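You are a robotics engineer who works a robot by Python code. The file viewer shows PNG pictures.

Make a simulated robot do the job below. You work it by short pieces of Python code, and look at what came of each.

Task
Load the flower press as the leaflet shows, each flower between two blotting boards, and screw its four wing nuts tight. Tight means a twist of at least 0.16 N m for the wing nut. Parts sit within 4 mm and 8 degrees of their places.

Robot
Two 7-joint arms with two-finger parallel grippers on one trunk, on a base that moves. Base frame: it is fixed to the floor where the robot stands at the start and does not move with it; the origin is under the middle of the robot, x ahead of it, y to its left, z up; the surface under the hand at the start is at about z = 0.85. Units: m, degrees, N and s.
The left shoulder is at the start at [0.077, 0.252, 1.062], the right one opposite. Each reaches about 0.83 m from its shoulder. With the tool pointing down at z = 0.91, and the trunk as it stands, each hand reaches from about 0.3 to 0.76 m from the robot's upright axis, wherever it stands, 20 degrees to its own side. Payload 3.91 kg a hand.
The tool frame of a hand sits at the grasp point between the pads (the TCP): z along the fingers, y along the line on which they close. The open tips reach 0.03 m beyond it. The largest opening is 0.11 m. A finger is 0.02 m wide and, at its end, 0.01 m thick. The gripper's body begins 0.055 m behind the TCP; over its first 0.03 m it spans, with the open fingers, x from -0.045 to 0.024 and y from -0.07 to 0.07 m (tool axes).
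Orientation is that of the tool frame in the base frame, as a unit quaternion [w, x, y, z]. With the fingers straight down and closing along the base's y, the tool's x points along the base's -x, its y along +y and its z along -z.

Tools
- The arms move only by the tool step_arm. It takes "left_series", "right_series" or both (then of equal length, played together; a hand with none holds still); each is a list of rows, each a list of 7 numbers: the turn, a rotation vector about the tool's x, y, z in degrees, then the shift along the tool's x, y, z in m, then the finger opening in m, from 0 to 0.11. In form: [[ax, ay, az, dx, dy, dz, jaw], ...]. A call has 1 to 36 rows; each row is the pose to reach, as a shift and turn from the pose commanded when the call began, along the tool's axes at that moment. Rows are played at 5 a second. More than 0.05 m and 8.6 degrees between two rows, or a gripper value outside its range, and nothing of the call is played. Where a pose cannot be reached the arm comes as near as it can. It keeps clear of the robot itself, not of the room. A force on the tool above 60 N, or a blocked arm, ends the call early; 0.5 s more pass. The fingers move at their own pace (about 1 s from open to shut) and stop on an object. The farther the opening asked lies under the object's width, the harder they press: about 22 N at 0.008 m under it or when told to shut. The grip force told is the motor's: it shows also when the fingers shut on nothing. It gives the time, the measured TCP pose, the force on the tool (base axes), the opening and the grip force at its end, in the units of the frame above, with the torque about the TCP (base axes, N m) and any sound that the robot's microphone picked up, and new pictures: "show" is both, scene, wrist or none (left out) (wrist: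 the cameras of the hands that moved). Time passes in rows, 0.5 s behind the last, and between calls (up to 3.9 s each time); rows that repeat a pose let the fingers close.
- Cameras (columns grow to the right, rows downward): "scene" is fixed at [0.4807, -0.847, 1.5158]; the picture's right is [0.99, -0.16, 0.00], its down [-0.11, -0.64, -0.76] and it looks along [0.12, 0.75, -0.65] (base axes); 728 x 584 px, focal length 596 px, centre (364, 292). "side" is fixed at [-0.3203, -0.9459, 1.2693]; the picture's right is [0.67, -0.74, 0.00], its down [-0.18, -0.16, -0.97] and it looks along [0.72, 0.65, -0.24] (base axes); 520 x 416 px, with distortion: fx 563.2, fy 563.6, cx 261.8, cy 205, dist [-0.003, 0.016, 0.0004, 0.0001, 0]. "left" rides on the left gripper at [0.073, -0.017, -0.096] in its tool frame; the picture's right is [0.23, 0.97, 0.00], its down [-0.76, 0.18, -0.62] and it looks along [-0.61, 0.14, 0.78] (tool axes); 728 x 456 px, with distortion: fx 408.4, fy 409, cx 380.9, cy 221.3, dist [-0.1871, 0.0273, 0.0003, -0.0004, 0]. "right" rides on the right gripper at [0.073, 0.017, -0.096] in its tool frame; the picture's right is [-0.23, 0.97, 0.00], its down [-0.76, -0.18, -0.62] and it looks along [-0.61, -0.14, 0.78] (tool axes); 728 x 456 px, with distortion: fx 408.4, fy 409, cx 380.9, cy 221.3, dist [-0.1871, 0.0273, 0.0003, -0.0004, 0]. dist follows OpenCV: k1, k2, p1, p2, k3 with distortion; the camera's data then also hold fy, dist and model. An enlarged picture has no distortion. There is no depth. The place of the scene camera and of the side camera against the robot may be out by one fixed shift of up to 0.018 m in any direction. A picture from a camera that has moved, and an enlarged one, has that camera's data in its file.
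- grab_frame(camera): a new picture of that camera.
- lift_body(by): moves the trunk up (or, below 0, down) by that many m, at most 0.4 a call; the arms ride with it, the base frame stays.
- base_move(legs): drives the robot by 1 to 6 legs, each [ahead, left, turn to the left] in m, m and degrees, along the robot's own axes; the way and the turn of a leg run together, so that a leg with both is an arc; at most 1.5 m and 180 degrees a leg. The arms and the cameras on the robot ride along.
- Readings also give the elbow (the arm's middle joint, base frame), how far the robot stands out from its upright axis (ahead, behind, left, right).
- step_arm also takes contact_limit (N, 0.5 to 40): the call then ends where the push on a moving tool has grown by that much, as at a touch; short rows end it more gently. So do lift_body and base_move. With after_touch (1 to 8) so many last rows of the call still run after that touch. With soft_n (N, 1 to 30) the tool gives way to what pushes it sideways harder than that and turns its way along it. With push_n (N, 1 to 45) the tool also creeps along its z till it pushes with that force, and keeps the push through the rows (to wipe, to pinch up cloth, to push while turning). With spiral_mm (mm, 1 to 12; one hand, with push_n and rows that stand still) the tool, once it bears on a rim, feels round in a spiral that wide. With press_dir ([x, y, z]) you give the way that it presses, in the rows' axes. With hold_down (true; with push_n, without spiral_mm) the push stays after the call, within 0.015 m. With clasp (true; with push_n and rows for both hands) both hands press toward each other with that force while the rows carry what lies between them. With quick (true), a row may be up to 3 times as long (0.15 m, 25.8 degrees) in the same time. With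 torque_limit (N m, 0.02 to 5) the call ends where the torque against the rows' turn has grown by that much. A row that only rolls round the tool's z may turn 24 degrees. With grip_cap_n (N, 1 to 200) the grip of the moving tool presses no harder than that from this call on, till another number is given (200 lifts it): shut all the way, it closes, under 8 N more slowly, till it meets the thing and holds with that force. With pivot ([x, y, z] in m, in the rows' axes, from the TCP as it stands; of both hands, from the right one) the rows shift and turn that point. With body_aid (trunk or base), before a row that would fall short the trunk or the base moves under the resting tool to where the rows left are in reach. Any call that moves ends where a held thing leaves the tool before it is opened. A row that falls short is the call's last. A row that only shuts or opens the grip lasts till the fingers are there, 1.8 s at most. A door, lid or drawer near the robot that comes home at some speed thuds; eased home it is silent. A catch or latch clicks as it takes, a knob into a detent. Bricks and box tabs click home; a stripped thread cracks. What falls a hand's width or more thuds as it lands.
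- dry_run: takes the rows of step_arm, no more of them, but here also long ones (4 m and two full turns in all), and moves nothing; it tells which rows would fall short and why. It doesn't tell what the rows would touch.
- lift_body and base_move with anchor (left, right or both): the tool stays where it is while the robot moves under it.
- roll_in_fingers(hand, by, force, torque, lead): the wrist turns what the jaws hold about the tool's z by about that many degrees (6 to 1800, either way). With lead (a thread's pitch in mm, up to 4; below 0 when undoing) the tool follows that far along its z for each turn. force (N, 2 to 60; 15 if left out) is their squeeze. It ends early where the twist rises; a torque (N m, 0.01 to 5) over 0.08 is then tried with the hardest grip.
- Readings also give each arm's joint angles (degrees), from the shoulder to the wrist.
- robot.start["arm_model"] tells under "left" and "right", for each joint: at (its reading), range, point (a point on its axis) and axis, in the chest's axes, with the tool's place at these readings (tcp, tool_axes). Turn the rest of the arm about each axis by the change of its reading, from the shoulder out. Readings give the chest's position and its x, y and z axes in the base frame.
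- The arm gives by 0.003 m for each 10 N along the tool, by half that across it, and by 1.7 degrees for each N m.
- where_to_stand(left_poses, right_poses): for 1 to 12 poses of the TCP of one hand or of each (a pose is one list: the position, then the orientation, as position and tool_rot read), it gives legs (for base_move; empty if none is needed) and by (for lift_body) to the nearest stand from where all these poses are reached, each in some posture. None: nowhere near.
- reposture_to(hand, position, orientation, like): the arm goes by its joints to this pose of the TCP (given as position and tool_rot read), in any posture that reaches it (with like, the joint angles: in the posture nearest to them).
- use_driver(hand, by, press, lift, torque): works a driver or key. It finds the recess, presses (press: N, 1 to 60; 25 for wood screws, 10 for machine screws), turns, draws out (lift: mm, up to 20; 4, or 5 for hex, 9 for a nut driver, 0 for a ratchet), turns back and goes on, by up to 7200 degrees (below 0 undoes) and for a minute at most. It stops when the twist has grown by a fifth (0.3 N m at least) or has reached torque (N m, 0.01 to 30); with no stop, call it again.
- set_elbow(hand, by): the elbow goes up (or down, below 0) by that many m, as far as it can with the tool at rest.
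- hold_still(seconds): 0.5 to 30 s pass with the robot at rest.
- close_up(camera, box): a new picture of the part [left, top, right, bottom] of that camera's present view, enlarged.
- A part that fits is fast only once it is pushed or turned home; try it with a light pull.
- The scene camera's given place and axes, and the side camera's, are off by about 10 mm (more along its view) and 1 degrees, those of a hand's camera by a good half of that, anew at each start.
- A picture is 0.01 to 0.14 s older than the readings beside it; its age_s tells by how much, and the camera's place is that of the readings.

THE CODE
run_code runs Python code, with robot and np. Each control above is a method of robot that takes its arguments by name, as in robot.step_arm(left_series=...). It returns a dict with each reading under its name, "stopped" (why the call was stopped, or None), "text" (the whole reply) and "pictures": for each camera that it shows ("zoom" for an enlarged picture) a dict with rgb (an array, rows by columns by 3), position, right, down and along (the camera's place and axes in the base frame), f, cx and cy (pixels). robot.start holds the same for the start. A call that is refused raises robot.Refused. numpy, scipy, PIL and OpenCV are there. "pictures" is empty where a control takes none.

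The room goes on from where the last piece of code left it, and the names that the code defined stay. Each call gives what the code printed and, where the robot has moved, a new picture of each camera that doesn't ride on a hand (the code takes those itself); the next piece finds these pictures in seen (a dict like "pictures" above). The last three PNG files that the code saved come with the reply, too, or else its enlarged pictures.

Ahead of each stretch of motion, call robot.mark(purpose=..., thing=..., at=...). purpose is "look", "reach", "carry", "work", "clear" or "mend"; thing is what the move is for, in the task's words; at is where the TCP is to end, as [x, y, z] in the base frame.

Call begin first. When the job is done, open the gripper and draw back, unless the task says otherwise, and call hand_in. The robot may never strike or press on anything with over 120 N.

Request:
begin()

```text
The code runs in /workdir/runs/start0.
time: 0.0
left_position: [0.4121, 0.1269, 1.114]
left_tool_rot: [0.001, -0.001, 1.0, 0.001]
left_contact_force: [-0.1, -0.5, 0.2]
left_moment: [-0.01, 0.04, -0.04]
left_finger_gap: 0.1101
left_finger_force: 0.1
left_joint angles: [146.3, 32.4, -75.5, 106.3, 118.7, -109.0, 81.5]
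left_elbow: [0.3448, 0.4067, 1.1913]
right_position: [0.4099, -0.2719, 1.1712]
right_tool_rot: [0.001, 0.001, 1.0, 0.0]
right_contact_force: [-0.6, 0.6, -0.3]
right_moment: [0.03, 0.02, 0.03]
right_finger_gap: 0.1101
right_finger_force: 0.0
right_joint angles: [18.1, 139.5, 42.1, 102.6, 140.7, -94.2, 39.9]
right_elbow: [0.1631, -0.4526, 1.3112]
trunk travel left (down, up): [-0.325, 0.189]
robot x, y, heading: [0.0028, 0.0022, 0.2]
stands out: [0.462, 0.311, 0.474, 0.534]
chest position: [0.0598, 0.0, 1.0725]
chest axes: [[0.8457, 0.0, -0.5337], [0.0, 1.0, 0.0], [0.5337, 0.0, 0.8457]]
at 0 s; pictures: scene, side
```

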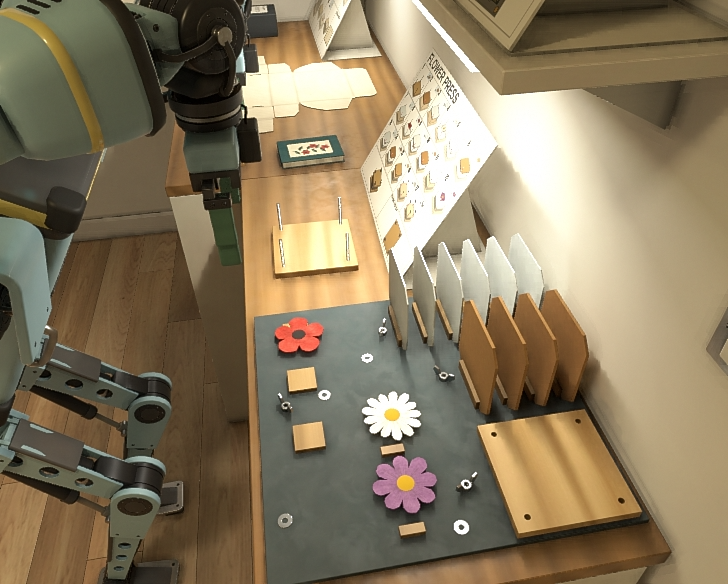

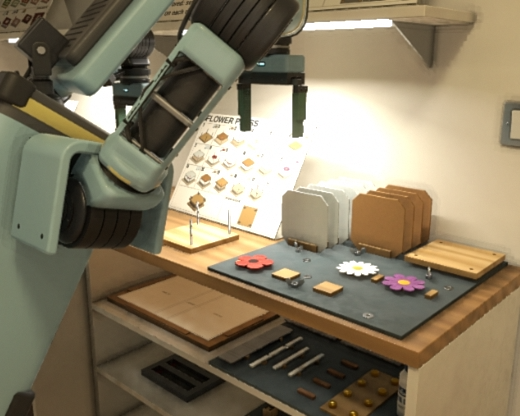

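```python
from PIL import Image
import cv2
def save(p,name):
    Image.fromarray(np.asarray(p['rgb']).astype(np.uint8)).save(name)
print(robot.start.keys())
print(robot.start['arm_model'])
r=robot.close_up(camera='scene',box=[350,40,510,290]); save(r['pictures']['zoom'],'leaf.png'); print(r['text'])
r=robot.grab_frame(camera='left'); L0=r['pictures']['left']; save(L0,'l.png'); print({k:v for k,v in L0.items() if k!='rgb'})
r=robot.grab_frame(camera='right'); R0=r['pictures']['right']; save(R0,'r.png'); print({k:v for k,v in R0.items() if k!='rgb'})
```

```text
dict_keys(['stopped', 'text', 'time', 'left_position', 'left_tool_rot', 'left_contact_force', 'left_moment', 'left_finger_gap', 'left_finger_force', 'left_joint angles', 'left_elbow', 'right_position', 'right_tool_rot', 'right_contact_force', 'right_moment', 'right_finger_gap', 'right_finger_force', 'right_joint angles', 'right_elbow', 'trunk travel left (down, up)', 'robot x, y, heading', 'stands out', 'chest position', 'chest axes', 'pictures', 'arm_model'])
{'left': {'at': [146.33, 32.39, -75.49, 106.29, 118.71, -109.02, 81.48], 'range': [[-66.0, 170.0], [-23.0, 147.0], [-147.0, 147.0], [2.0, 144.0], [-164.0, 164.0], [-115.0, 115.0], [-172.0, 172.0]], 'point': [[0.02, 0.182, 0.0], [0.02, 0.252, 0.0], [0.0667, 0.3055, 0.0702], [0.1782, 0.4057, 0.251], [0.1869, 0.3224, 0.3105], [0.1753, 0.1271, 0.3837], [0.2046, 0.1271, 0.3372]], 'axis': [[0.0, -1.0, 0.0], [-0.8322, 0.0, 0.5544], [-0.4682, -0.5356, -0.7028], [0.8801, -0.2116, -0.4251], [0.0555, 0.9349, -0.3505], [-0.8364, -0.1482, -0.5278], [-0.5337, 0.0001, 0.8457]], 'slides': [False, False, False, False, False, False, False], 'tcp': [0.2767, 0.127, 0.223], 'tool_axes': [[-0.8457, -0.0001, -0.5337], [0.0, 1.0, -0.0002], [0.5337, -0.0001, -0.8457]]}, 'right': {'at':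 [18.09, 139.55, 42.08, 102.62, 140.73, -94.17, 39.87], 'range': [[-66.0, 170.0], [-23.0, 147.0], [-147.0, 147.0], [2.0, 144.0], [-164.0, 164.0], [-115.0, 115.0], [-172.0, 172.0]], 'point': [[0.02, -0.182, 0.0], [0.02, -0.252, 0.0], [-0.0036, -0.3168, 0.0722], [-0.0415, -0.4526, 0.26], [0.0151, -0.4054, 0.3317], [0.1422, -0.2719, 0.4299], [0.1716, -0.2719, 0.3834]], 'axis': [[0.0, -1.0, 0.0], [-0.9506, 0.0, -0.3105], [-0.2363, -0.6488, 0.7233], [-0.7866, 0.5647, 0.2496], [0.6083, 0.6394, 0.4702], [0.5419, -0.7675, 0.3425], [0.5342, -0.0001, -0.8454]], 'slides': [False, False, False, False, False, False, False], 'tcp': [0.2437, -0.2719, 0.2693], 'tool_axes': [[-0.8454, -0.0001, -0.5342], [0.0, 1.0, -0.0001], [0.5342, -0.0001, -0.8454]]}}
2.34 times; it has an f, cx and cy of its own
{'position': array([0.3399, 0.1101, 1.2104]), 'right': array([-2.271e-01,  9.739e-01, -5.000e-04]), 'down': array([0.7618, 0.1779, 0.6229]), 'along': array([ 0.6068,  0.1411, -0.7823]), 'f': 408.4, 'cx': 380.9, 'cy': 221.3, 'fy': 409.0, 'dist': array([-0.1871,  0.0273,  0.0003, -0.0004,  0.    ]), 'model': 'radial', 'age_s': 0.019}
{'position': array([ 0.3376, -0.2545,  1.2664]), 'right': array([2.271e-01, 9.739e-01, 3.000e-04]), 'down': array([ 0.7612, -0.1777,  0.6237]), 'along': array([ 0.6074, -0.1414, -0.7817]), 'f': 408.4, 'cx': 380.9, 'cy': 221.3, 'fy': 409.0, 'dist': array([-0.1871,  0.0273,  0.0003, -0.0004,  0.    ]), 'model': 'radial', 'age_s': 0.019}
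at 0 s; pictures: leaf.png, l.png, r.png
```

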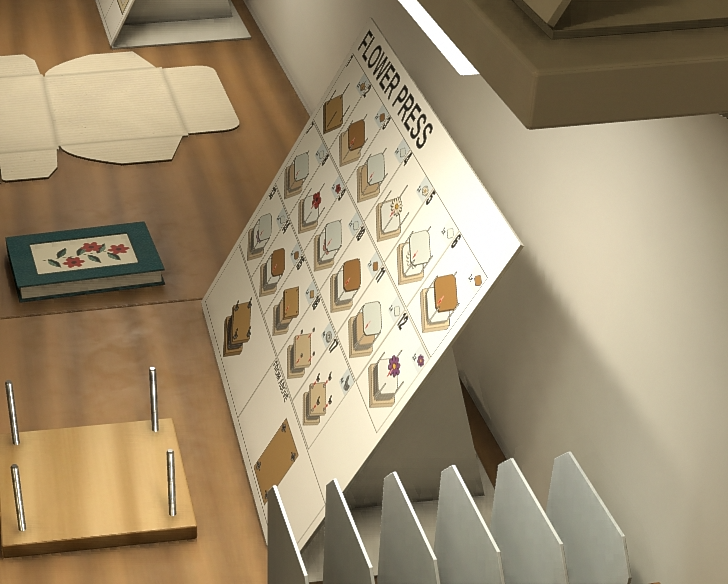

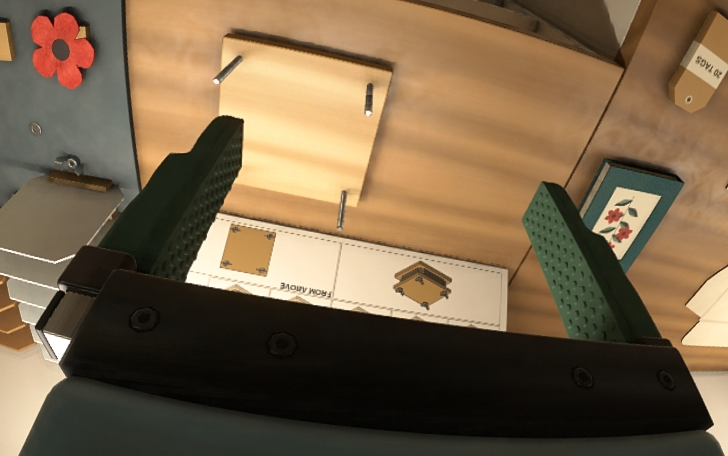

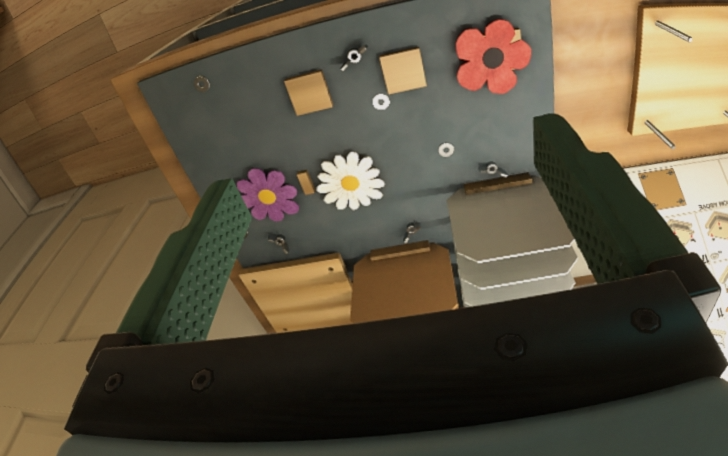

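```python
r=robot.close_up(camera='side',box=[165,105,315,245]); Z1=r['pictures']['zoom']; save(Z1,'a.png'); print(r['text'])
r=robot.close_up(camera='scene',box=[380,50,500,170]); Z2=r['pictures']['zoom']; save(Z2,'b.png'); print(r['text'])
r=robot.close_up(camera='scene',box=[355,135,480,260]); Z3=r['pictures']['zoom']; save(Z3,'c.png'); print(r['text'])
```

```text
2.98 times; it has an f, cx and cy of its own
4.87 times; it has an f, cx and cy of its own
4.67 times; it has an f, cx and cy of its own
at 0 s; pictures: a.png, b.png, c.png
```

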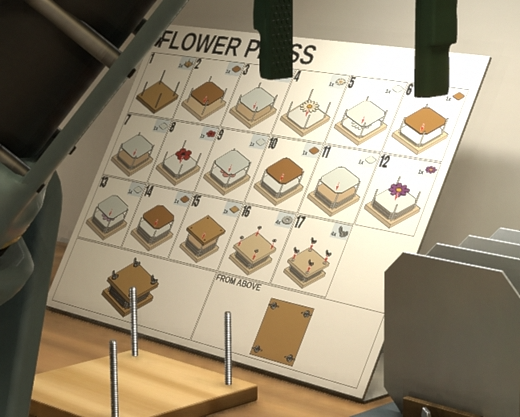

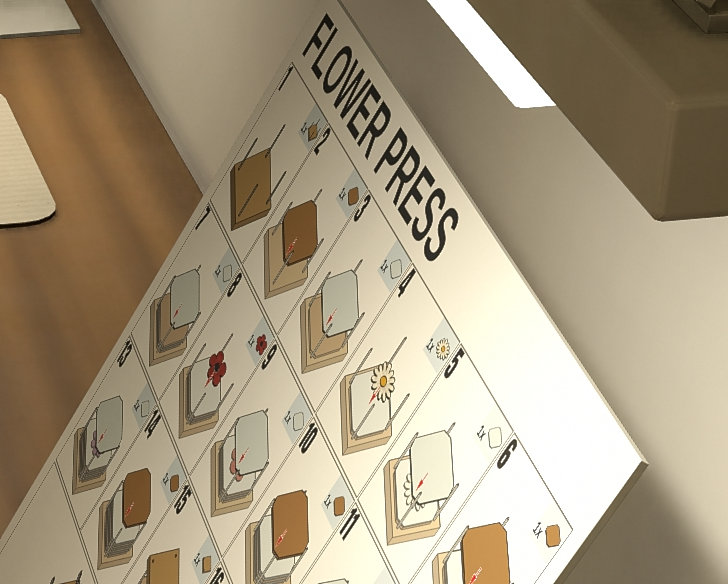

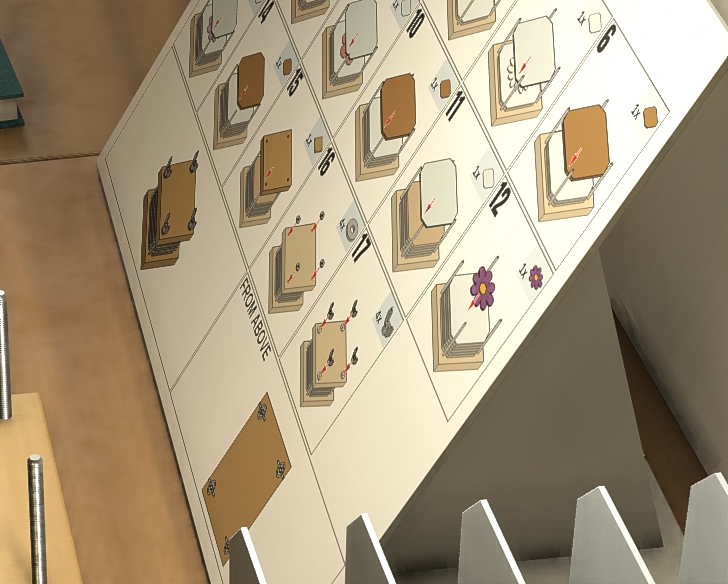

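```python
Z={}
def zoom(cam,box,name=None):
    r=robot.close_up(camera=cam,box=[int(b) for b in box]); p=r['pictures']['zoom']
    if name: save(p,name+'.png'); Z[name]=p
    return p
zoom('scene',[255,185,375,285],'s_base')
zoom('scene',[375,225,600,425],'s_rack')
zoom('scene',[255,305,405,465],'s_red')
print({k:v for k,v in Z['s_base'].items() if k!='rgb'})
print({k:v for k,v in robot.start['pictures']['scene'].items() if k!='rgb'})
print({k:v for k,v in robot.start['pictures']['side'].items() if k!='rgb'})
```

```text
{'position': array([ 0.4807, -0.847 ,  1.5158]), 'right': array([ 0.9866, -0.1629,  0.    ]), 'down': array([-0.1053, -0.6373, -0.7634]), 'along': array([ 0.1244,  0.7532, -0.646 ]), 'f': 3479.7, 'cx': 650.2, 'cy': 624.9, 'age_s': 0.092}
{'position': array([ 0.4807, -0.847 ,  1.5158]), 'right': array([ 0.9866, -0.1629,  0.    ]), 'down': array([-0.1053, -0.6373, -0.7634]), 'along': array([ 0.1244,  0.7532, -0.646 ]), 'f': 595.8, 'cx': 364.0, 'cy': 292.0, 'age_s': 0.092}
{'position': array([-0.3203, -0.9459,  1.2693]), 'right': array([ 0.6742, -0.7386,  0.    ]), 'down': array([-0.1803, -0.1646, -0.9697]), 'along': array([ 0.7162,  0.6538, -0.2441]), 'f': 563.2, 'cx': 261.8, 'cy': 205.0, 'fy': 563.6, 'dist': array([-0.003 ,  0.016 ,  0.0004,  0.0001,  0.    ]), 'model': 'radial', 'age_s': 0.12}
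at 0 s; pictures: s_base.png, s_rack.png, s_red.png
```

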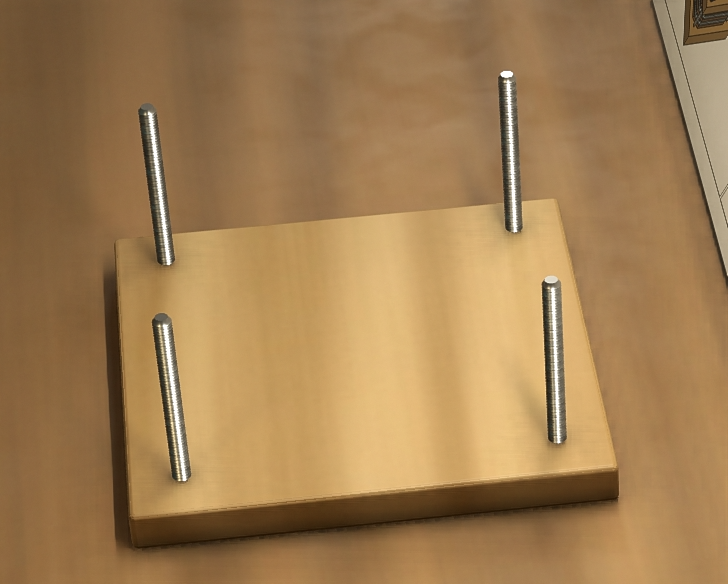

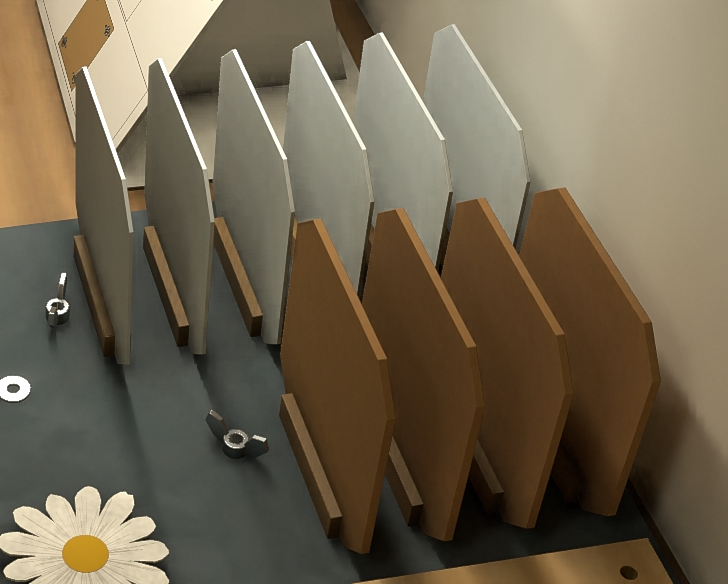

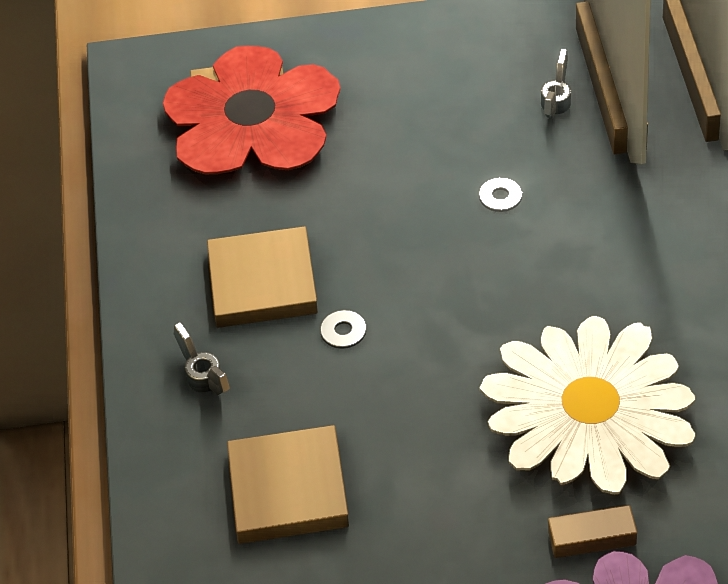

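```python
zoom('scene',[350,380,500,545],'s_fl')
zoom('scene',[465,395,660,550],'s_lid')
zoom('side',[270,170,450,290],'d_rack')
```

```text
at 0 s; pictures: s_fl.png, s_lid.png, d_rack.png
```

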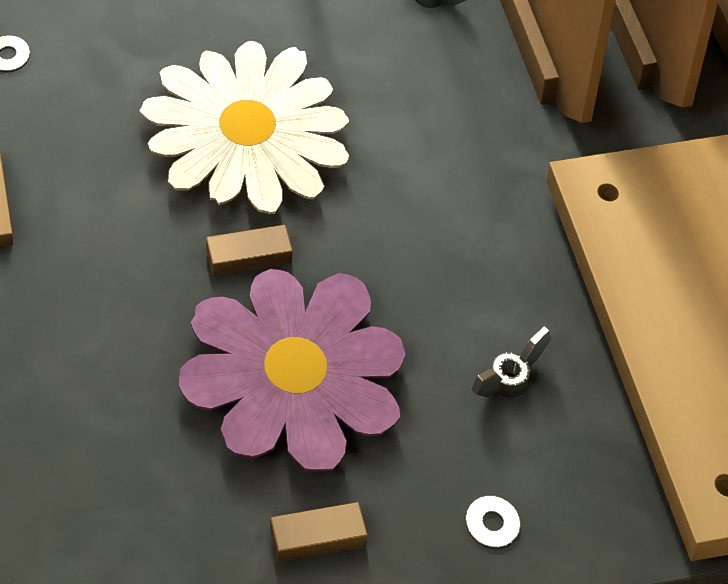

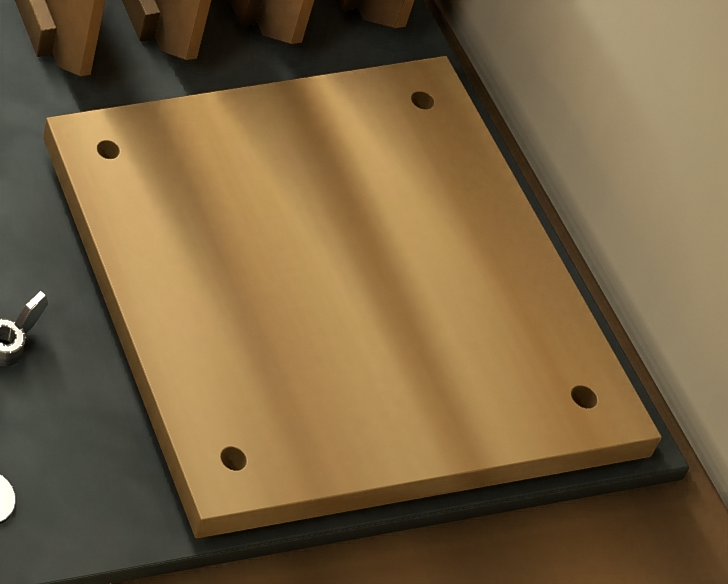

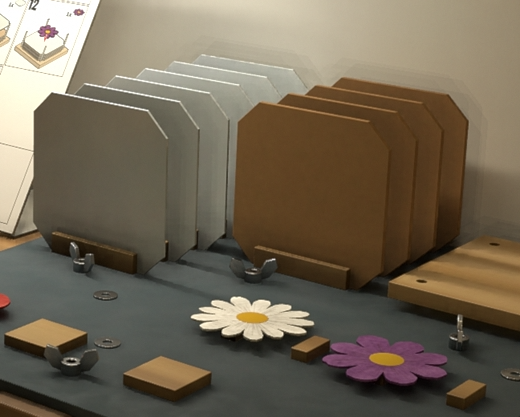

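```python
zoom('side',[225,235,345,305],'d_red')
zoom('side',[330,235,510,325],'d_fl')
zoom('side',[155,190,255,260],'d_base')
```

```text
at 0 s; pictures: d_red.png, d_fl.png, d_base.png
```

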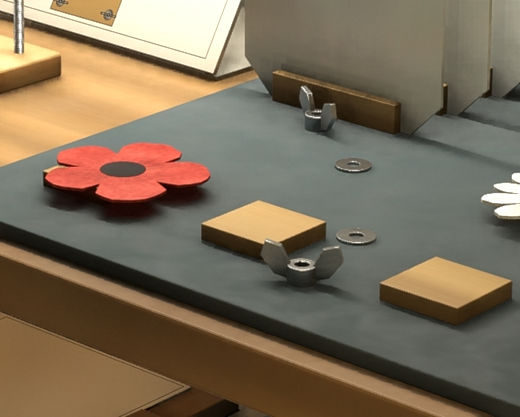

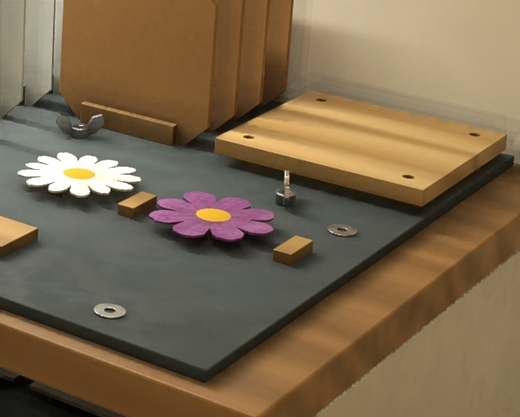

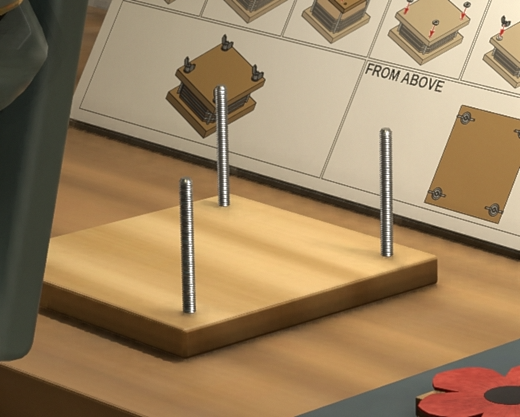

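```python
zoom('left',[190,10,420,240],'l_base')
zoom('right',[330,0,728,240],'r_a')
zoom('right',[170,40,480,330],'r_b')
for n in ['l_base','r_a','r_b']: print({k:v for k,v in Z[n].items() if k!='rgb'}, Z[n]['rgb'].shape)
```

```text
{'position': array([0.3399, 0.1101, 1.2104]), 'right': array([-2.271e-01,  9.739e-01, -5.000e-04]), 'down': array([0.7618, 0.1779, 0.6229]), 'along': array([ 0.6068,  0.1411, -0.7823]), 'f': 727.0, 'cx': 516.2, 'cy': 418.7, 'age_s': 0.019} (453, 728, 3)
{'position': array([ 0.3376, -0.2545,  1.2664]), 'right': array([2.271e-01, 9.739e-01, 3.000e-04]), 'down': array([ 0.7612, -0.1777,  0.6237]), 'along': array([ 0.6074, -0.1414, -0.7817]), 'f': 574.2, 'cx': 76.1, 'cy': 418.4, 'age_s': 0.019} (453, 728, 3)
{'position': array([ 0.3376, -0.2545,  1.2664]), 'right': array([2.271e-01, 9.739e-01, 3.000e-04]), 'down': array([ 0.7612, -0.1777,  0.6237]), 'along': array([ 0.6074, -0.1414, -0.7817]), 'f': 584.0, 'cx': 456.1, 'cy': 286.8, 'age_s': 0.019} (453, 728, 3)
at 0 s; pictures: l_base.png, r_a.png, r_b.png
```

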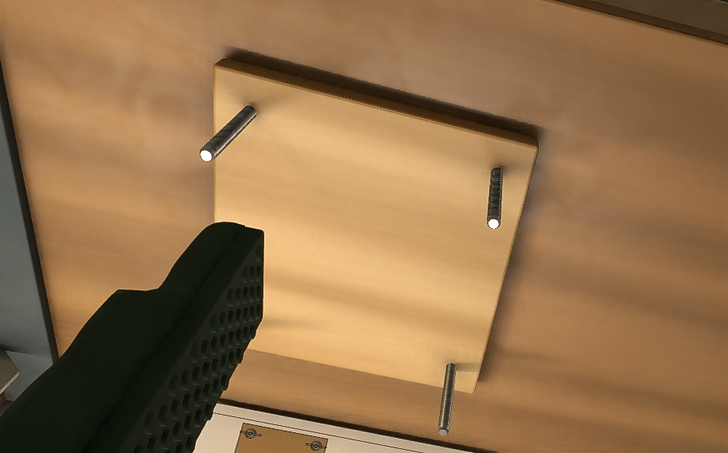

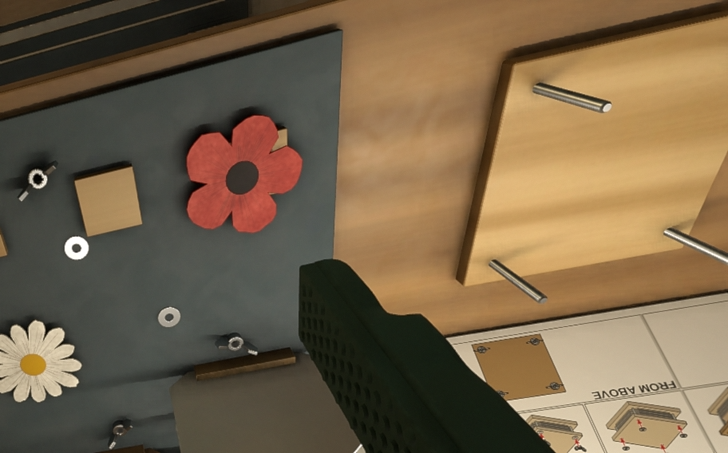

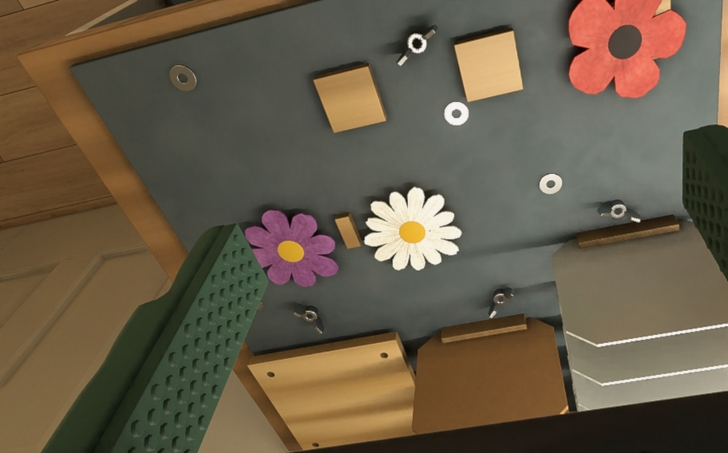

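```python
from scipy.spatial.transform import Rotation as Rot
from scipy.optimize import least_squares
np.set_printoptions(precision=4,suppress=True,linewidth=150)
Z['scene']=robot.start['pictures']['scene']; Z['side']=robot.start['pictures']['side']
def q2R(q): return Rot.from_quat([q[1],q[2],q[3],q[0]]).as_matrix()
def R2q(R):
    q=Rot.from_matrix(R).as_quat(); return [q[3],q[0],q[1],q[2]]
camof=lambda n: {'s':'scene','d':'side','l':'left','r':'right'}[n[0]] if n not in('scene','side') else n
CE={c:np.zeros(6) for c in ['scene','side','left','right']}  # camera-frame errors: shift, rotvec
def campose(n,ce=None):
    p=Z[n]; e=(ce or CE)[camof(n)]
    R=np.array([p['right'],p['down'],p['along']]).T
    u,s,vt=np.linalg.svd(R); R=u@vt
    return np.array(p['position'])+R@e[:3], R@Rot.from_rotvec(e[3:]).as_matrix()
def proj(n,X,ce=None):
    p=Z[n]; c,R=campose(n,ce); v=(np.atleast_2d(X)-c)@R
    x=v[:,0]/v[:,2]; y=v[:,1]/v[:,2]
    if 'dist' in p and p['dist'] is not None:
        k1,k2,p1,p2,k3=p['dist']; r2=x*x+y*y; f=1+k1*r2+k2*r2**2+k3*r2**3
        x,y=x*f+2*p1*x*y+p2*(r2+2*x*x), y*f+p1*(r2+2*y*y)+2*p2*x*y
    o=np.stack([p['f']*x+p['cx'],p.get('fy',p['f'])*y+p['cy']],1)
    return o[0] if np.ndim(X)==1 else o
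def ray(n,uv,ce=None):
    p=Z[n]; c,R=campose(n,ce)
    if 'dist' in p and p['dist'] is not None:
        K=np.array([[p['f'],0,p['cx']],[0,p['fy'],p['cy']],[0,0,1]])
        x,y=cv2.undistortPointsIter(np.array([[uv]],float),K,np.array(p['dist']),None,None,(3,50,1e-9))[0,0]
    else: x,y=(uv[0]-p['cx'])/p['f'],(uv[1]-p['cy'])/p['f']
    d=R@np.array([x,y,1]); return c,d/np.linalg.norm(d)
def onz(n,uv,z):
    c,d=ray(n,uv); return c+d*(z-c[2])/d[2]
def tri(obs):
    A=np.zeros((3,3));b=np.zeros(3)
    for n,uv in obs.items():
        c,d=ray(n,uv); M=np.eye(3)-np.outer(d,d); A+=M;b+=M@c
    return np.linalg.solve(A,b)
OBS={
'At':dict(s_base=(162,318),d_base=(186,181),l_base=(206,155),r_a=(607,106)),
'Bt':dict(s_base=(551,280),d_base=(386,130),r_a=(543,299)),
'Ct':dict(s_base=(506,74),d_base=(221,88),l_base=(443,431)),
'Dt':dict(s_base=(147,107),l_base=(494,223)),
'Ab':dict(s_base=(181,477),d_base=(189,310),l_base=(251,110),r_a=(538,89)),
'Bb':dict(s_base=(557,438),d_base=(387,254),r_a=(494,264)),
'Cb':dict(s_base=(514,228),d_base=(224,204),l_base=(450,367),r_a=(669,232)),
'Db':dict(s_base=(166,260),l_base=(497,172)),
'cA':dict(s_base=(133,518),d_base=(187,331),l_base=(215,66),r_a=(512,64)),
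'cB':dict(s_base=(617,467),d_base=(437,256),r_a=(465,285)),
'cC':dict(s_base=(555,199),l_base=(473,392)),
'cD':dict(s_base=(116,240),l_base=(538,146)),
'cAb':dict(s_base=(136,547),d_base=(187,357)),
'cBb':dict(s_base=(618,497),d_base=(437,281)),
'red':dict(s_red=(249,107),r_a=(242,177),r_b=(625,42),d_red=(121,169)),
'daisy':dict(s_red=(590,400),s_fl=(247,122),r_a=(32,364),r_b=(412,232),d_fl=(79,174),d_rack=(252,317)),
'purple':dict(s_fl=(295,364),r_b=(291,251),d_fl=(212,215),d_rack=(386,359)),
'w1':dict(s_red=(500,193),r_a=(169,317),r_b=(550,184),d_red=(353,165)),
'w2':dict(s_red=(343,328),r_a=(76,247),r_b=(456,113),d_red=(356,236)),
'w3':dict(s_fl=(493,521),d_fl=(342,230)),
'w4':dict(scene=(285,520.5),r_b=(182,78),d_fl=(110,311)),
'm1':dict(s_red=(88,43),r_a=(342,30)),
'hD':dict(s_lid=(108,149),d_fl=(249,137),r_b=(384,355)),
'hC':dict(s_lid=(422,100),d_fl=(321,100)),
'hB':dict(s_lid=(584,396),d_fl=(474,134),r_b=(316,444)),
'hA':dict(s_lid=(233,458),d_fl=(409,176),r_b=(270,374)),
}
PT={}
def BA(extra=None,verbose=True):
    global CE
    names=list(OBS); cams=list(CE)
    x0=np.concatenate([CE[c] for c in cams]+[PT.get(k,tri(OBS[k])) for k in names])
    def unpack(x):
        return {c:x[6*i:6*i+6] for i,c in enumerate(cams)},{k:x[24+3*i:27+3*i] for i,k in enumerate(names)}
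    def res(x):
        ce,P=unpack(x); r=[]
        for k in names:
            for n,uv in OBS[k].items():
                r+=list((proj(n,P[k],ce)-uv)/1.0)
        for c in cams:
            s=(0.012,0.012) if c in('scene','side') else (0.004,0.007)
            r+=list(ce[c][:3]/s[0])+list(ce[c][3:]/s[1])
        for b in 'ABCD': r+=list((P[b+'t']-P[b+'b'])[:2]/0.0003)
        for grp in (['At','Bt','Ct','Dt'],['Ab','Bb','Cb','Db','cA','cB','cC','cD'],['w1','w2','w3','w4'],['hA','hB','hC','hD'],['cAb','cBb']):
            z=np.array([P[g][2] for g in grp]); r+=list((z-z.mean())/0.0003)
        if extra: r+=list(extra(P,ce))
        return np.array(r)
    s=least_squares(res,x0,loss='soft_l1',f_scale=1.5,x_scale=0.01)
    ce,P=unpack(s.x); CE.update(ce); PT.update(P)
    if verbose:
        for c in cams: print(c,ce[c][:3],np.degrees(ce[c][3:]))
        for k in names: print(k,P[k],{n:tuple(np.round(proj(n,P[k])-uv,1).tolist()) for n,uv in OBS[k].items()})
BA()
```

```text
scene [-0.0019 -0.0022 -0.0118] [-0.5375 -0.5041  0.6105]
side [-0.0062  0.007   0.0073] [-0.1776 -0.5013 -0.2651]
left [-0.0003 -0.0002  0.0001] [ 0.2166 -0.316  -0.0953]
right [0.0002 0.0004 0.0001] [-0.1364 -0.2633 -0.3355]
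At [0.4634 0.009  0.9161] {'s_base': (-0.5, 0.1), 'd_base': (-0.2, -1.5), 'l_base': (0.7, -0.7), 'r_a': (-0.6, 0.7)}
Bt [0.5811 0.007  0.9161] {'s_base': (0.1, 0.4), 'd_base': (-0.5, -0.2), 'r_a': (0.7, 0.9)}
Ct [0.5832 0.125  0.9162] {'s_base': (0.7, 1.2), 'd_base': (-0.2, -1.7), 'l_base': (0.1, -0.3)}
Dt [0.4655 0.1274 0.9162] {'s_base': (-0.2, 0.2), 'l_base': (0.0, 0.0)}
Ab [0.4633 0.0091 0.8558] {'s_base': (0.5, -0.8), 'd_base': (0.4, 2.3), 'l_base': (-0.2, 0.8), 'r_a': (-0.5, -2.1)}
Bb [0.5811 0.0071 0.8559] {'s_base': (0.4, -0.1), 'd_base': (-0.0, 0.9), 'r_a': (-0.7, -1.5)}
Cb [0.5834 0.1249 0.856 ] {'s_base': (0.4, -0.0), 'd_base': (0.4, 1.0), 'l_base': (1.5, -1.0), 'r_a': (0.2, -1.0)}
Db [0.4655 0.1273 0.8558] {'s_base': (0.1, 0.8), 'l_base': (0.7, 0.5)}
cA [ 0.4474 -0.0079  0.8552] {'s_base': (0.2, -0.6), 'd_base': (-0.3, -0.3), 'l_base': (-2.3, -0.6), 'r_a': (1.4, 0.9)}
cB [ 0.5971 -0.01    0.8554] {'s_base': (-0.7, -0.6), 'd_base': (0.4, -0.1), 'r_a': (-0.5, 1.3)}
cC [0.5995 0.1406 0.8555] {'s_base': (-0.1, -0.3), 'l_base': (-0.4, 0.1)}
cD [0.4492 0.1434 0.8555] {'s_base': (-0.8, -0.3), 'l_base': (-0.5, 1.0)}
cAb [ 0.447  -0.0078  0.8432] {'s_base': (0.3, 0.2), 'd_base': (-0.4, 0.1)}
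cBb [ 0.5974 -0.0097  0.8431] {'s_base': (-0.3, -0.3), 'd_base': (0.5, -0.1)}
red [ 0.4756 -0.1735  0.8595] {'s_red': (-0.0, -0.4), 'r_a': (0.2, 0.0), 'r_b': (0.0, -0.7), 'd_red': (0.8, 0.2)}
daisy [ 0.5901 -0.3536  0.8596] {'s_red': (0.0, -0.2), 's_fl': (-0.1, 0.3), 'r_a': (0.4, 0.4), 'r_b': (-0.3, -0.1), 'd_fl': (-0.2, -0.6), 'd_rack': (0.1, 0.6)}
purple [ 0.586  -0.4594  0.8594] {'s_fl': (-0.0, -0.2), 'r_b': (-0.1, -0.2), 'd_fl': (0.6, 0.0), 'd_rack': (-0.2, 0.2)}
w1 [ 0.5757 -0.2351  0.8508] {'s_red': (0.3, 0.4), 'r_a': (-0.2, -0.1), 'r_b': (0.4, -0.5), 'd_red': (-0.1, -0.4)}
w2 [ 0.5022 -0.2955  0.8508] {'s_red': (-0.2, 0.0), 'r_a': (-0.0, 0.5), 'r_b': (-0.0, 0.0), 'd_red': (-0.1, -0.0)}
w3 [ 0.64   -0.5233  0.8508] {'s_fl': (0.0, 0.1), 'd_fl': (-0.1, -0.1)}
w4 [ 0.4336 -0.4795  0.8508] {'scene': (-0.2, 0.4), 'r_b': (0.3, -0.1), 'd_fl': (0.1, -0.1)}
m1 [ 0.4065 -0.1087  0.8489] {'s_red': (-0.1, 0.0), 'r_a': (0.1, 0.1)}
hD [ 0.7141 -0.4158  0.8697] {'s_lid': (0.1, 0.1), 'd_fl': (-0.6, -0.2), 'r_b': (-0.4, 0.1)}
hC [ 0.8313 -0.415   0.8697] {'s_lid': (-0.1, -0.1), 'd_fl': (0.2, -0.2)}
hB [ 0.8323 -0.5324  0.8697] {'s_lid': (-0.1, -0.2), 'd_fl': (0.1, 0.1), 'r_b': (-0.4, 0.5)}
hA [ 0.7147 -0.5337  0.8699] {'s_lid': (0.2, 0.3), 'd_fl': (-0.7, 0.4), 'r_b': (0.3, 0.0)}
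at 0 s; pictures: none, as the robot has not moved
```

```python
zoom('scene',[380,228,500,352],'s_w1')
zoom('scene',[440,225,560,345],'s_w2')
zoom('scene',[452,285,597,420],'s_br')
```

```text
at 0 s; pictures: s_w1.png, s_w2.png, s_br.png
```

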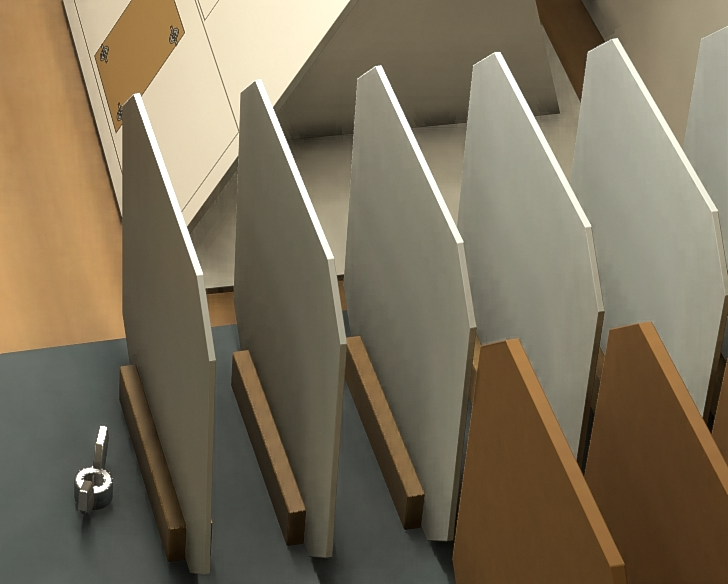

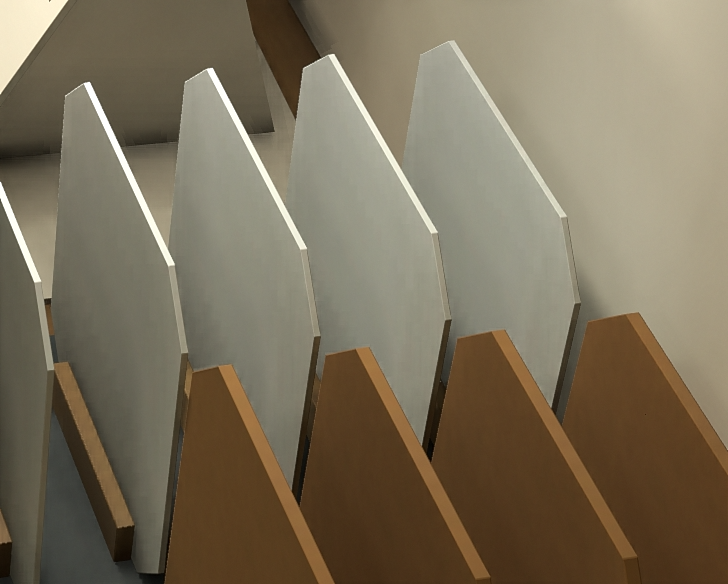

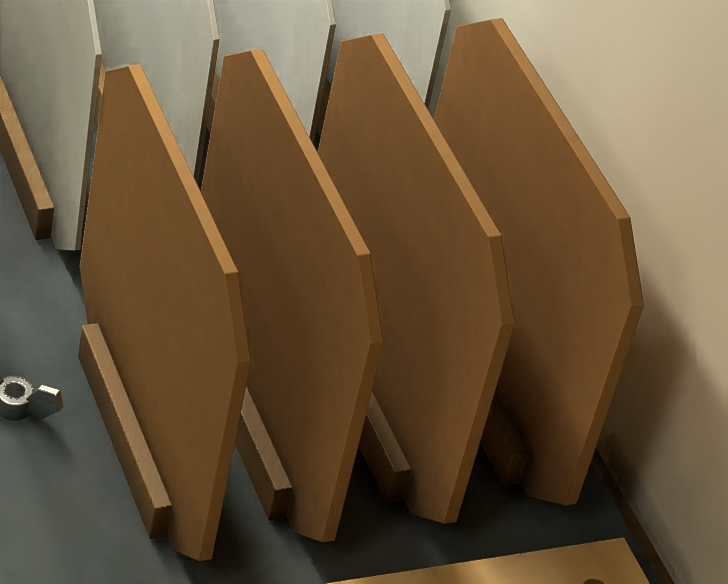

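```python
zoom('side',[275,178,365,258],'d_w')
zoom('side',[345,178,440,262],'d_br')
zoom('side',[400,228,520,300],'d_lid')
```

```text
at 0 s; pictures: d_w.png, d_br.png, d_lid.png
```

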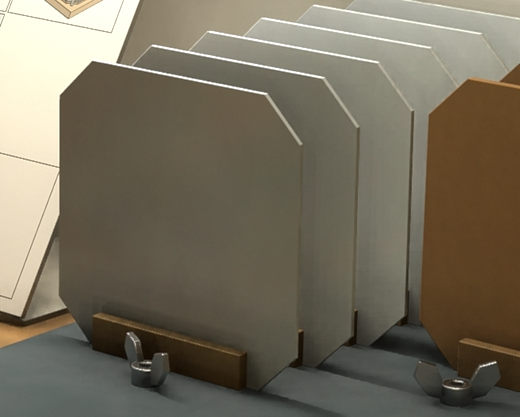

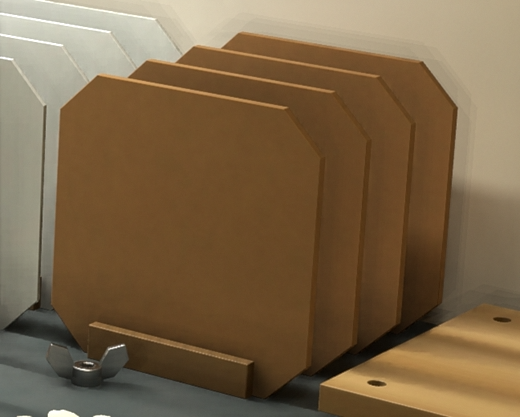

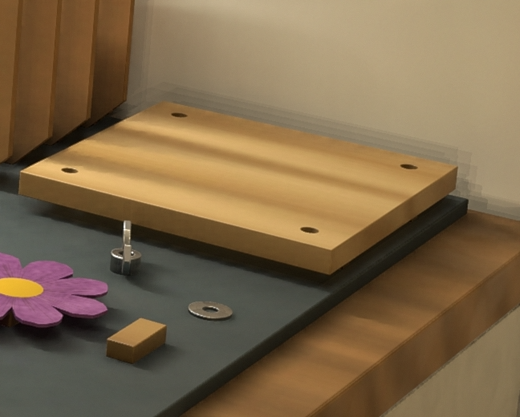

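```python
B={
'W1':[((134,94),(92,63)),((197,276),(265,94)),((209,361),(300,146)),((123,103),(60,95))],
'W2':[((255,80),(152,46)),((327,260),(323,78)),((340,345),(356,127))],
'W3':[((375,66),(208,32)),((456,243),(377,63)),((469,328),(411,111))],
'W4':[((493,53),(262,19)),((585,228),(430,47))],
'W5':[((612,40),(313,6)),((712,211),(481,33))]}
for k,v in B.items():
    print(k,[tri({'s_w1':a,'d_w':b}) for a,b in v])
B2={'B1':[((129,66),(98,76)),((224,274),(286,110)),((236,363),(320,158)),((200,560),(304,370)),((105,69),(61,108))],
'B2':[((250,51),(146,62)),((356,255),(332,93)),((369,344),(366,141))],
'B3':[((371,35),(193,47)),((487,237),(378,77)),((500,324),(411,124))],
'B4':[((490,20),(239,34)),((617,219),(420,63)),((630,307),(454,109))]}
for k,v in B2.items():
    print(k,[tri({'s_br':a,'d_br':b}) for a,b in v])
print('lid',tri({'s_lid':(197,519),'d_lid':(331,251)}),tri({'s_lid':(196,538),'d_lid':(331,275)}),tri({'s_lid':(661,437),'d_lid':(457,168)}),tri({'s_lid':(48,118),'d_lid':(20,171)}))
print('mat far corner',tri({'s_lid':(688,467),'d_lid':(467,199)}),tri({'s_lid':(686,478),'d_lid':(467,213)}))
for nm,uv in dict(tableFarCorner=(670,550),tEdge=(500,572),front1=(253,560),front2=(243,180),wall1=(590,412),wall2=(655,520),wall3=(480,235),wall4=(400,72)).items(): print(nm,onz('scene',uv,0.8435))
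print(onz('r_b',(19,54),0.8435),onz('r_b',(71,66),0.849),onz('r_b',(184,266),0.8435))
print(onz('s_lid',(437,0),0.8435),onz('s_lid',(728,483),0.8435),onz('s_w2',(330,52),0.8435))
print('shelf',tri({'scene':(491,70),'side':(449,14)}))
print('leaflet top right',tri({'scene':(497,148),'side':(311,124)}),'bottom right',onz('d_red',(213,77),0.845))
```

```text
W1 [array([ 0.6316, -0.133 ,  0.9783]), array([ 0.6317, -0.227 ,  0.9794]), array([ 0.6322, -0.245 ,  0.9606]), array([ 0.6318, -0.1146,  0.961 ])]
W2 [array([ 0.6716, -0.134 ,  0.9794]), array([ 0.6719, -0.2271,  0.9796]), array([ 0.6725, -0.2447,  0.9609])]
W3 [array([ 0.7121, -0.1336,  0.9794]), array([ 0.7125, -0.2261,  0.9793]), array([ 0.7129, -0.2445,  0.9609])]
W4 [array([ 0.7523, -0.1336,  0.9793]), array([ 0.753 , -0.2263,  0.9797])]
W5 [array([ 0.7934, -0.1329,  0.979 ]), array([ 0.7938, -0.226 ,  0.9798])]
B1 [array([ 0.7145, -0.2715,  0.9789]), array([ 0.7145, -0.365 ,  0.9793]), array([ 0.7142, -0.3829,  0.9613]), array([ 0.7158, -0.3811,  0.8667]), array([ 0.7139, -0.253 ,  0.9613])]
B2 [array([ 0.7548, -0.2708,  0.9784]), array([ 0.7548, -0.3644,  0.9795]), array([ 0.7549, -0.3822,  0.9609])]
B3 [array([ 0.7954, -0.2705,  0.9788]), array([ 0.795 , -0.3646,  0.9799]), array([ 0.7954, -0.382 ,  0.9612])]
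B4 [array([ 0.8358, -0.2707,  0.9788]), array([ 0.8361, -0.3637,  0.9792]), array([ 0.836 , -0.3819,  0.9608])]
lid [ 0.6968 -0.5507  0.8694] [ 0.6982 -0.5512  0.8578] [ 0.85   -0.5491  0.8683] [ 0.6975 -0.3988  0.8693]
mat far corner [ 0.8642 -0.551   0.849 ] [ 0.866  -0.551   0.8412]
tableFarCorner [ 0.8713 -0.5875  0.8435]
tEdge [ 0.6695 -0.5784  0.8435]
front1 [ 0.3939 -0.5172  0.8435]
front2 [0.3921 0.3572 0.8435]
wall1 [ 0.8688 -0.3856  0.8435]
wall2 [ 0.8737 -0.5505  0.8435]
wall3 [0.8491 0.0554 0.8435]
wall4 [0.8736 0.9235 0.8435]
[ 0.3942 -0.5877  0.8435] [ 0.4088 -0.553   0.849 ] [ 0.59   -0.5689  0.8435]
[ 0.8717 -0.3537  0.8435] [ 0.8771 -0.5558  0.8435] [0.8733 0.0486 0.8435]
shelf [ 0.6335 -0.4731  1.356 ]
leaflet top right [ 0.8031 -0.067   1.1035] bottom right [ 0.6469 -0.0795  0.845 ]
at 0 s; pictures: none, as the robot has not moved
```

```python
zoom('side',[215,20,335,145],'d_grip')
zoom('scene',[560,60,728,420],'s_wall')
zoom('side',[380,0,520,180],'d_wall')
```

```text
at 0 s; pictures: d_grip.png, s_wall.png, d_wall.png
```

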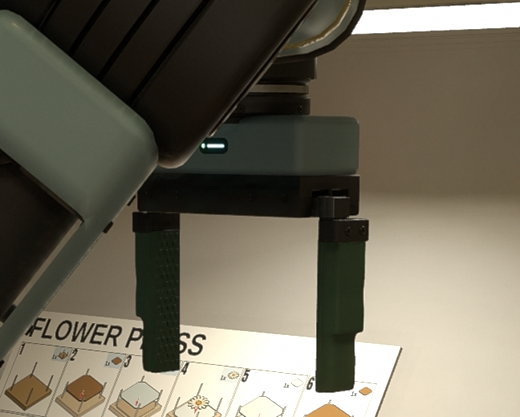

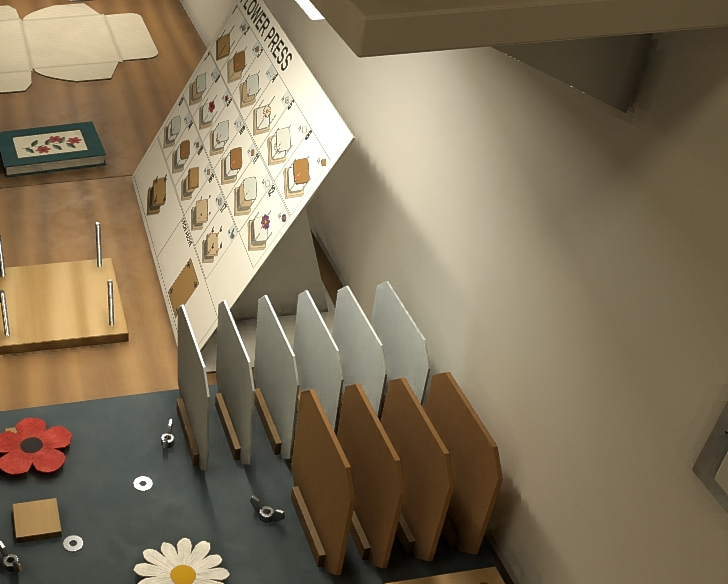

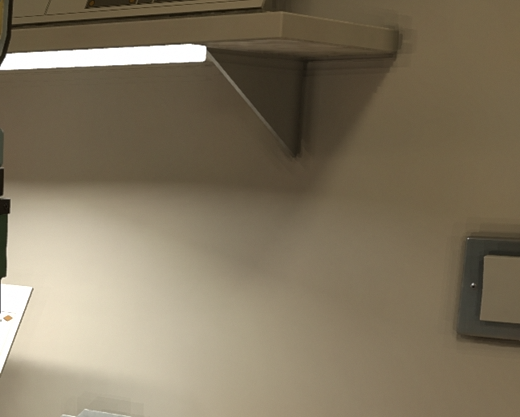

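```python
zoom('scene',[150,80,300,280],'s_grip')
zoom('scene',[600,470,728,584],'s_corner')
zoom('scene',[0,300,260,584],'s_legs')
```

```text
at 0 s; pictures: s_grip.png, s_corner.png, s_legs.png
```

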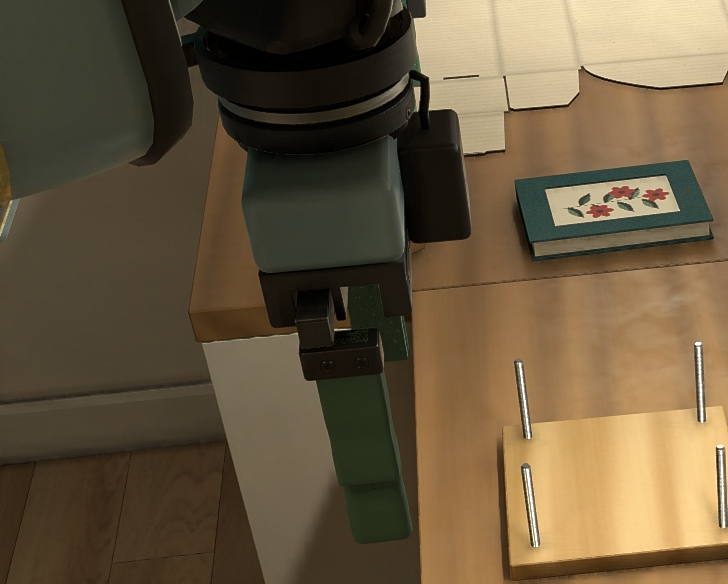

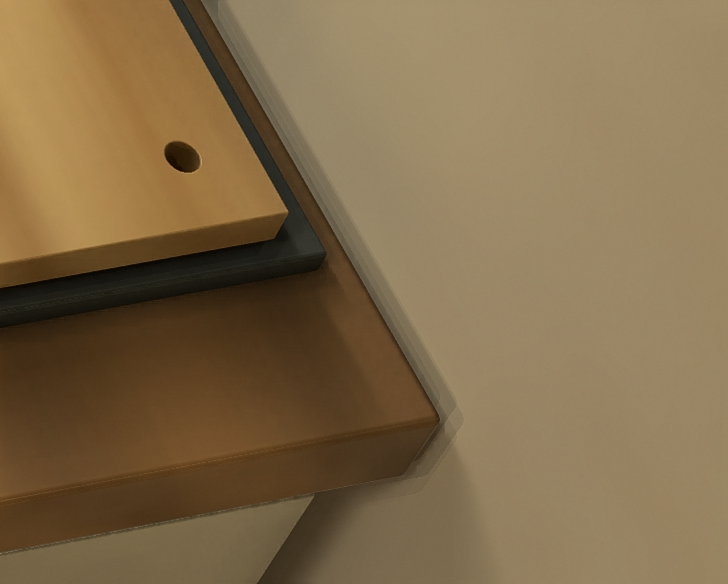

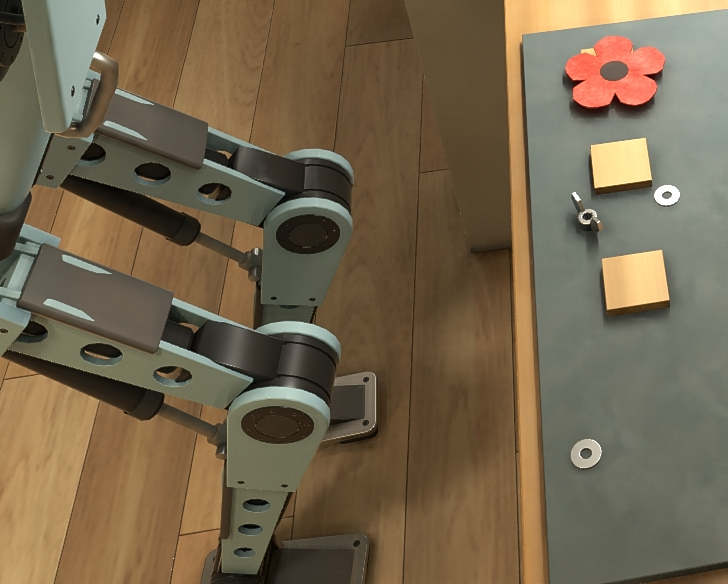

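```python
print('bracket tip',tri({'s_wall':(627,113),'d_wall':(297,157)}))
print('switch corner',tri({'s_wall':(694,471),'d_wall':(457,334)}))
print('shelf corner bottom',tri({'s_wall':(360,57),'d_wall':(281,38)}))
print('table corner', onz('s_corner',(440,420),0.8435))
def ony(n,uv,y):
    c,d=ray(n,uv); return c+d*(y-c[1])/d[1]
def onx(n,uv,x):
    c,d=ray(n,uv); return c+d*(x-c[0])/d[0]
print('knee',ony('s_legs',(280,425),-0.17),ony('s_legs',(341,360),-0.12),'foot',onz('s_legs',(376,374),0.02),onz('s_legs',(368,537),0.02),'cabinet',onz('s_legs',(472,250),0.0))
S=robot.start
P0=np.array(S['right_position']);R0m=q2R(S['right_tool_rot'])
im=Image.fromarray(Z['d_grip']['rgb']).resize((1040,834),Image.BICUBIC); a=np.array(im)
def box(a,n,P,R,lo,hi,col,s=1):
    import itertools
    V=np.array(list(itertools.product(*zip(lo,hi)))); uv=(proj(n,P+V@R.T)+0.5)*s-0.5
    for i in range(8):
        for j in range(i):
            if bin(i^j).count('1')==1: cv2.line(a,tuple(np.int32(uv[i]*16)),tuple(np.int32(uv[j]*16)),col,1,cv2.LINE_AA,4)
for n,s in (('d_grip',2),('s_grip',1.5)):
    h,w=Z[n]['rgb'].shape[:2]
    a=np.array(Image.fromarray(Z[n]['rgb']).resize((int(w*s),int(h*s)),Image.BICUBIC)); a=(255*(a/255.)**0.6).astype(np.uint8)
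    box(a,n,P0,R0m,(-.01,.055,0),(.01,.065,.03),(255,0,0),s); box(a,n,P0,R0m,(-.01,-.065,0),(.01,-.055,.03),(255,0,0),s)
    box(a,n,P0,R0m,(-.024,-.07,-.085),(.024,.07,-.055),(255,255,0),s)
    Image.fromarray(a).save('ov_'+n+'.png')
```

```text
bracket tip [ 0.8728 -0.3394  1.2477]
switch corner [ 0.8703 -0.5075  1.0951]
shelf corner bottom [ 0.6523 -0.4295  1.3388]
table corner [ 0.872  -0.59    0.8435]
knee [ 0.1178 -0.17    0.4381] [ 0.1752 -0.12    0.4566] foot [0.1013 0.1492 0.02  ] [ 0.1061 -0.081   0.02  ] cabinet [0.2278 0.3546 0.    ]
at 0 s; pictures: ov_d_grip.png, ov_s_grip.png
```

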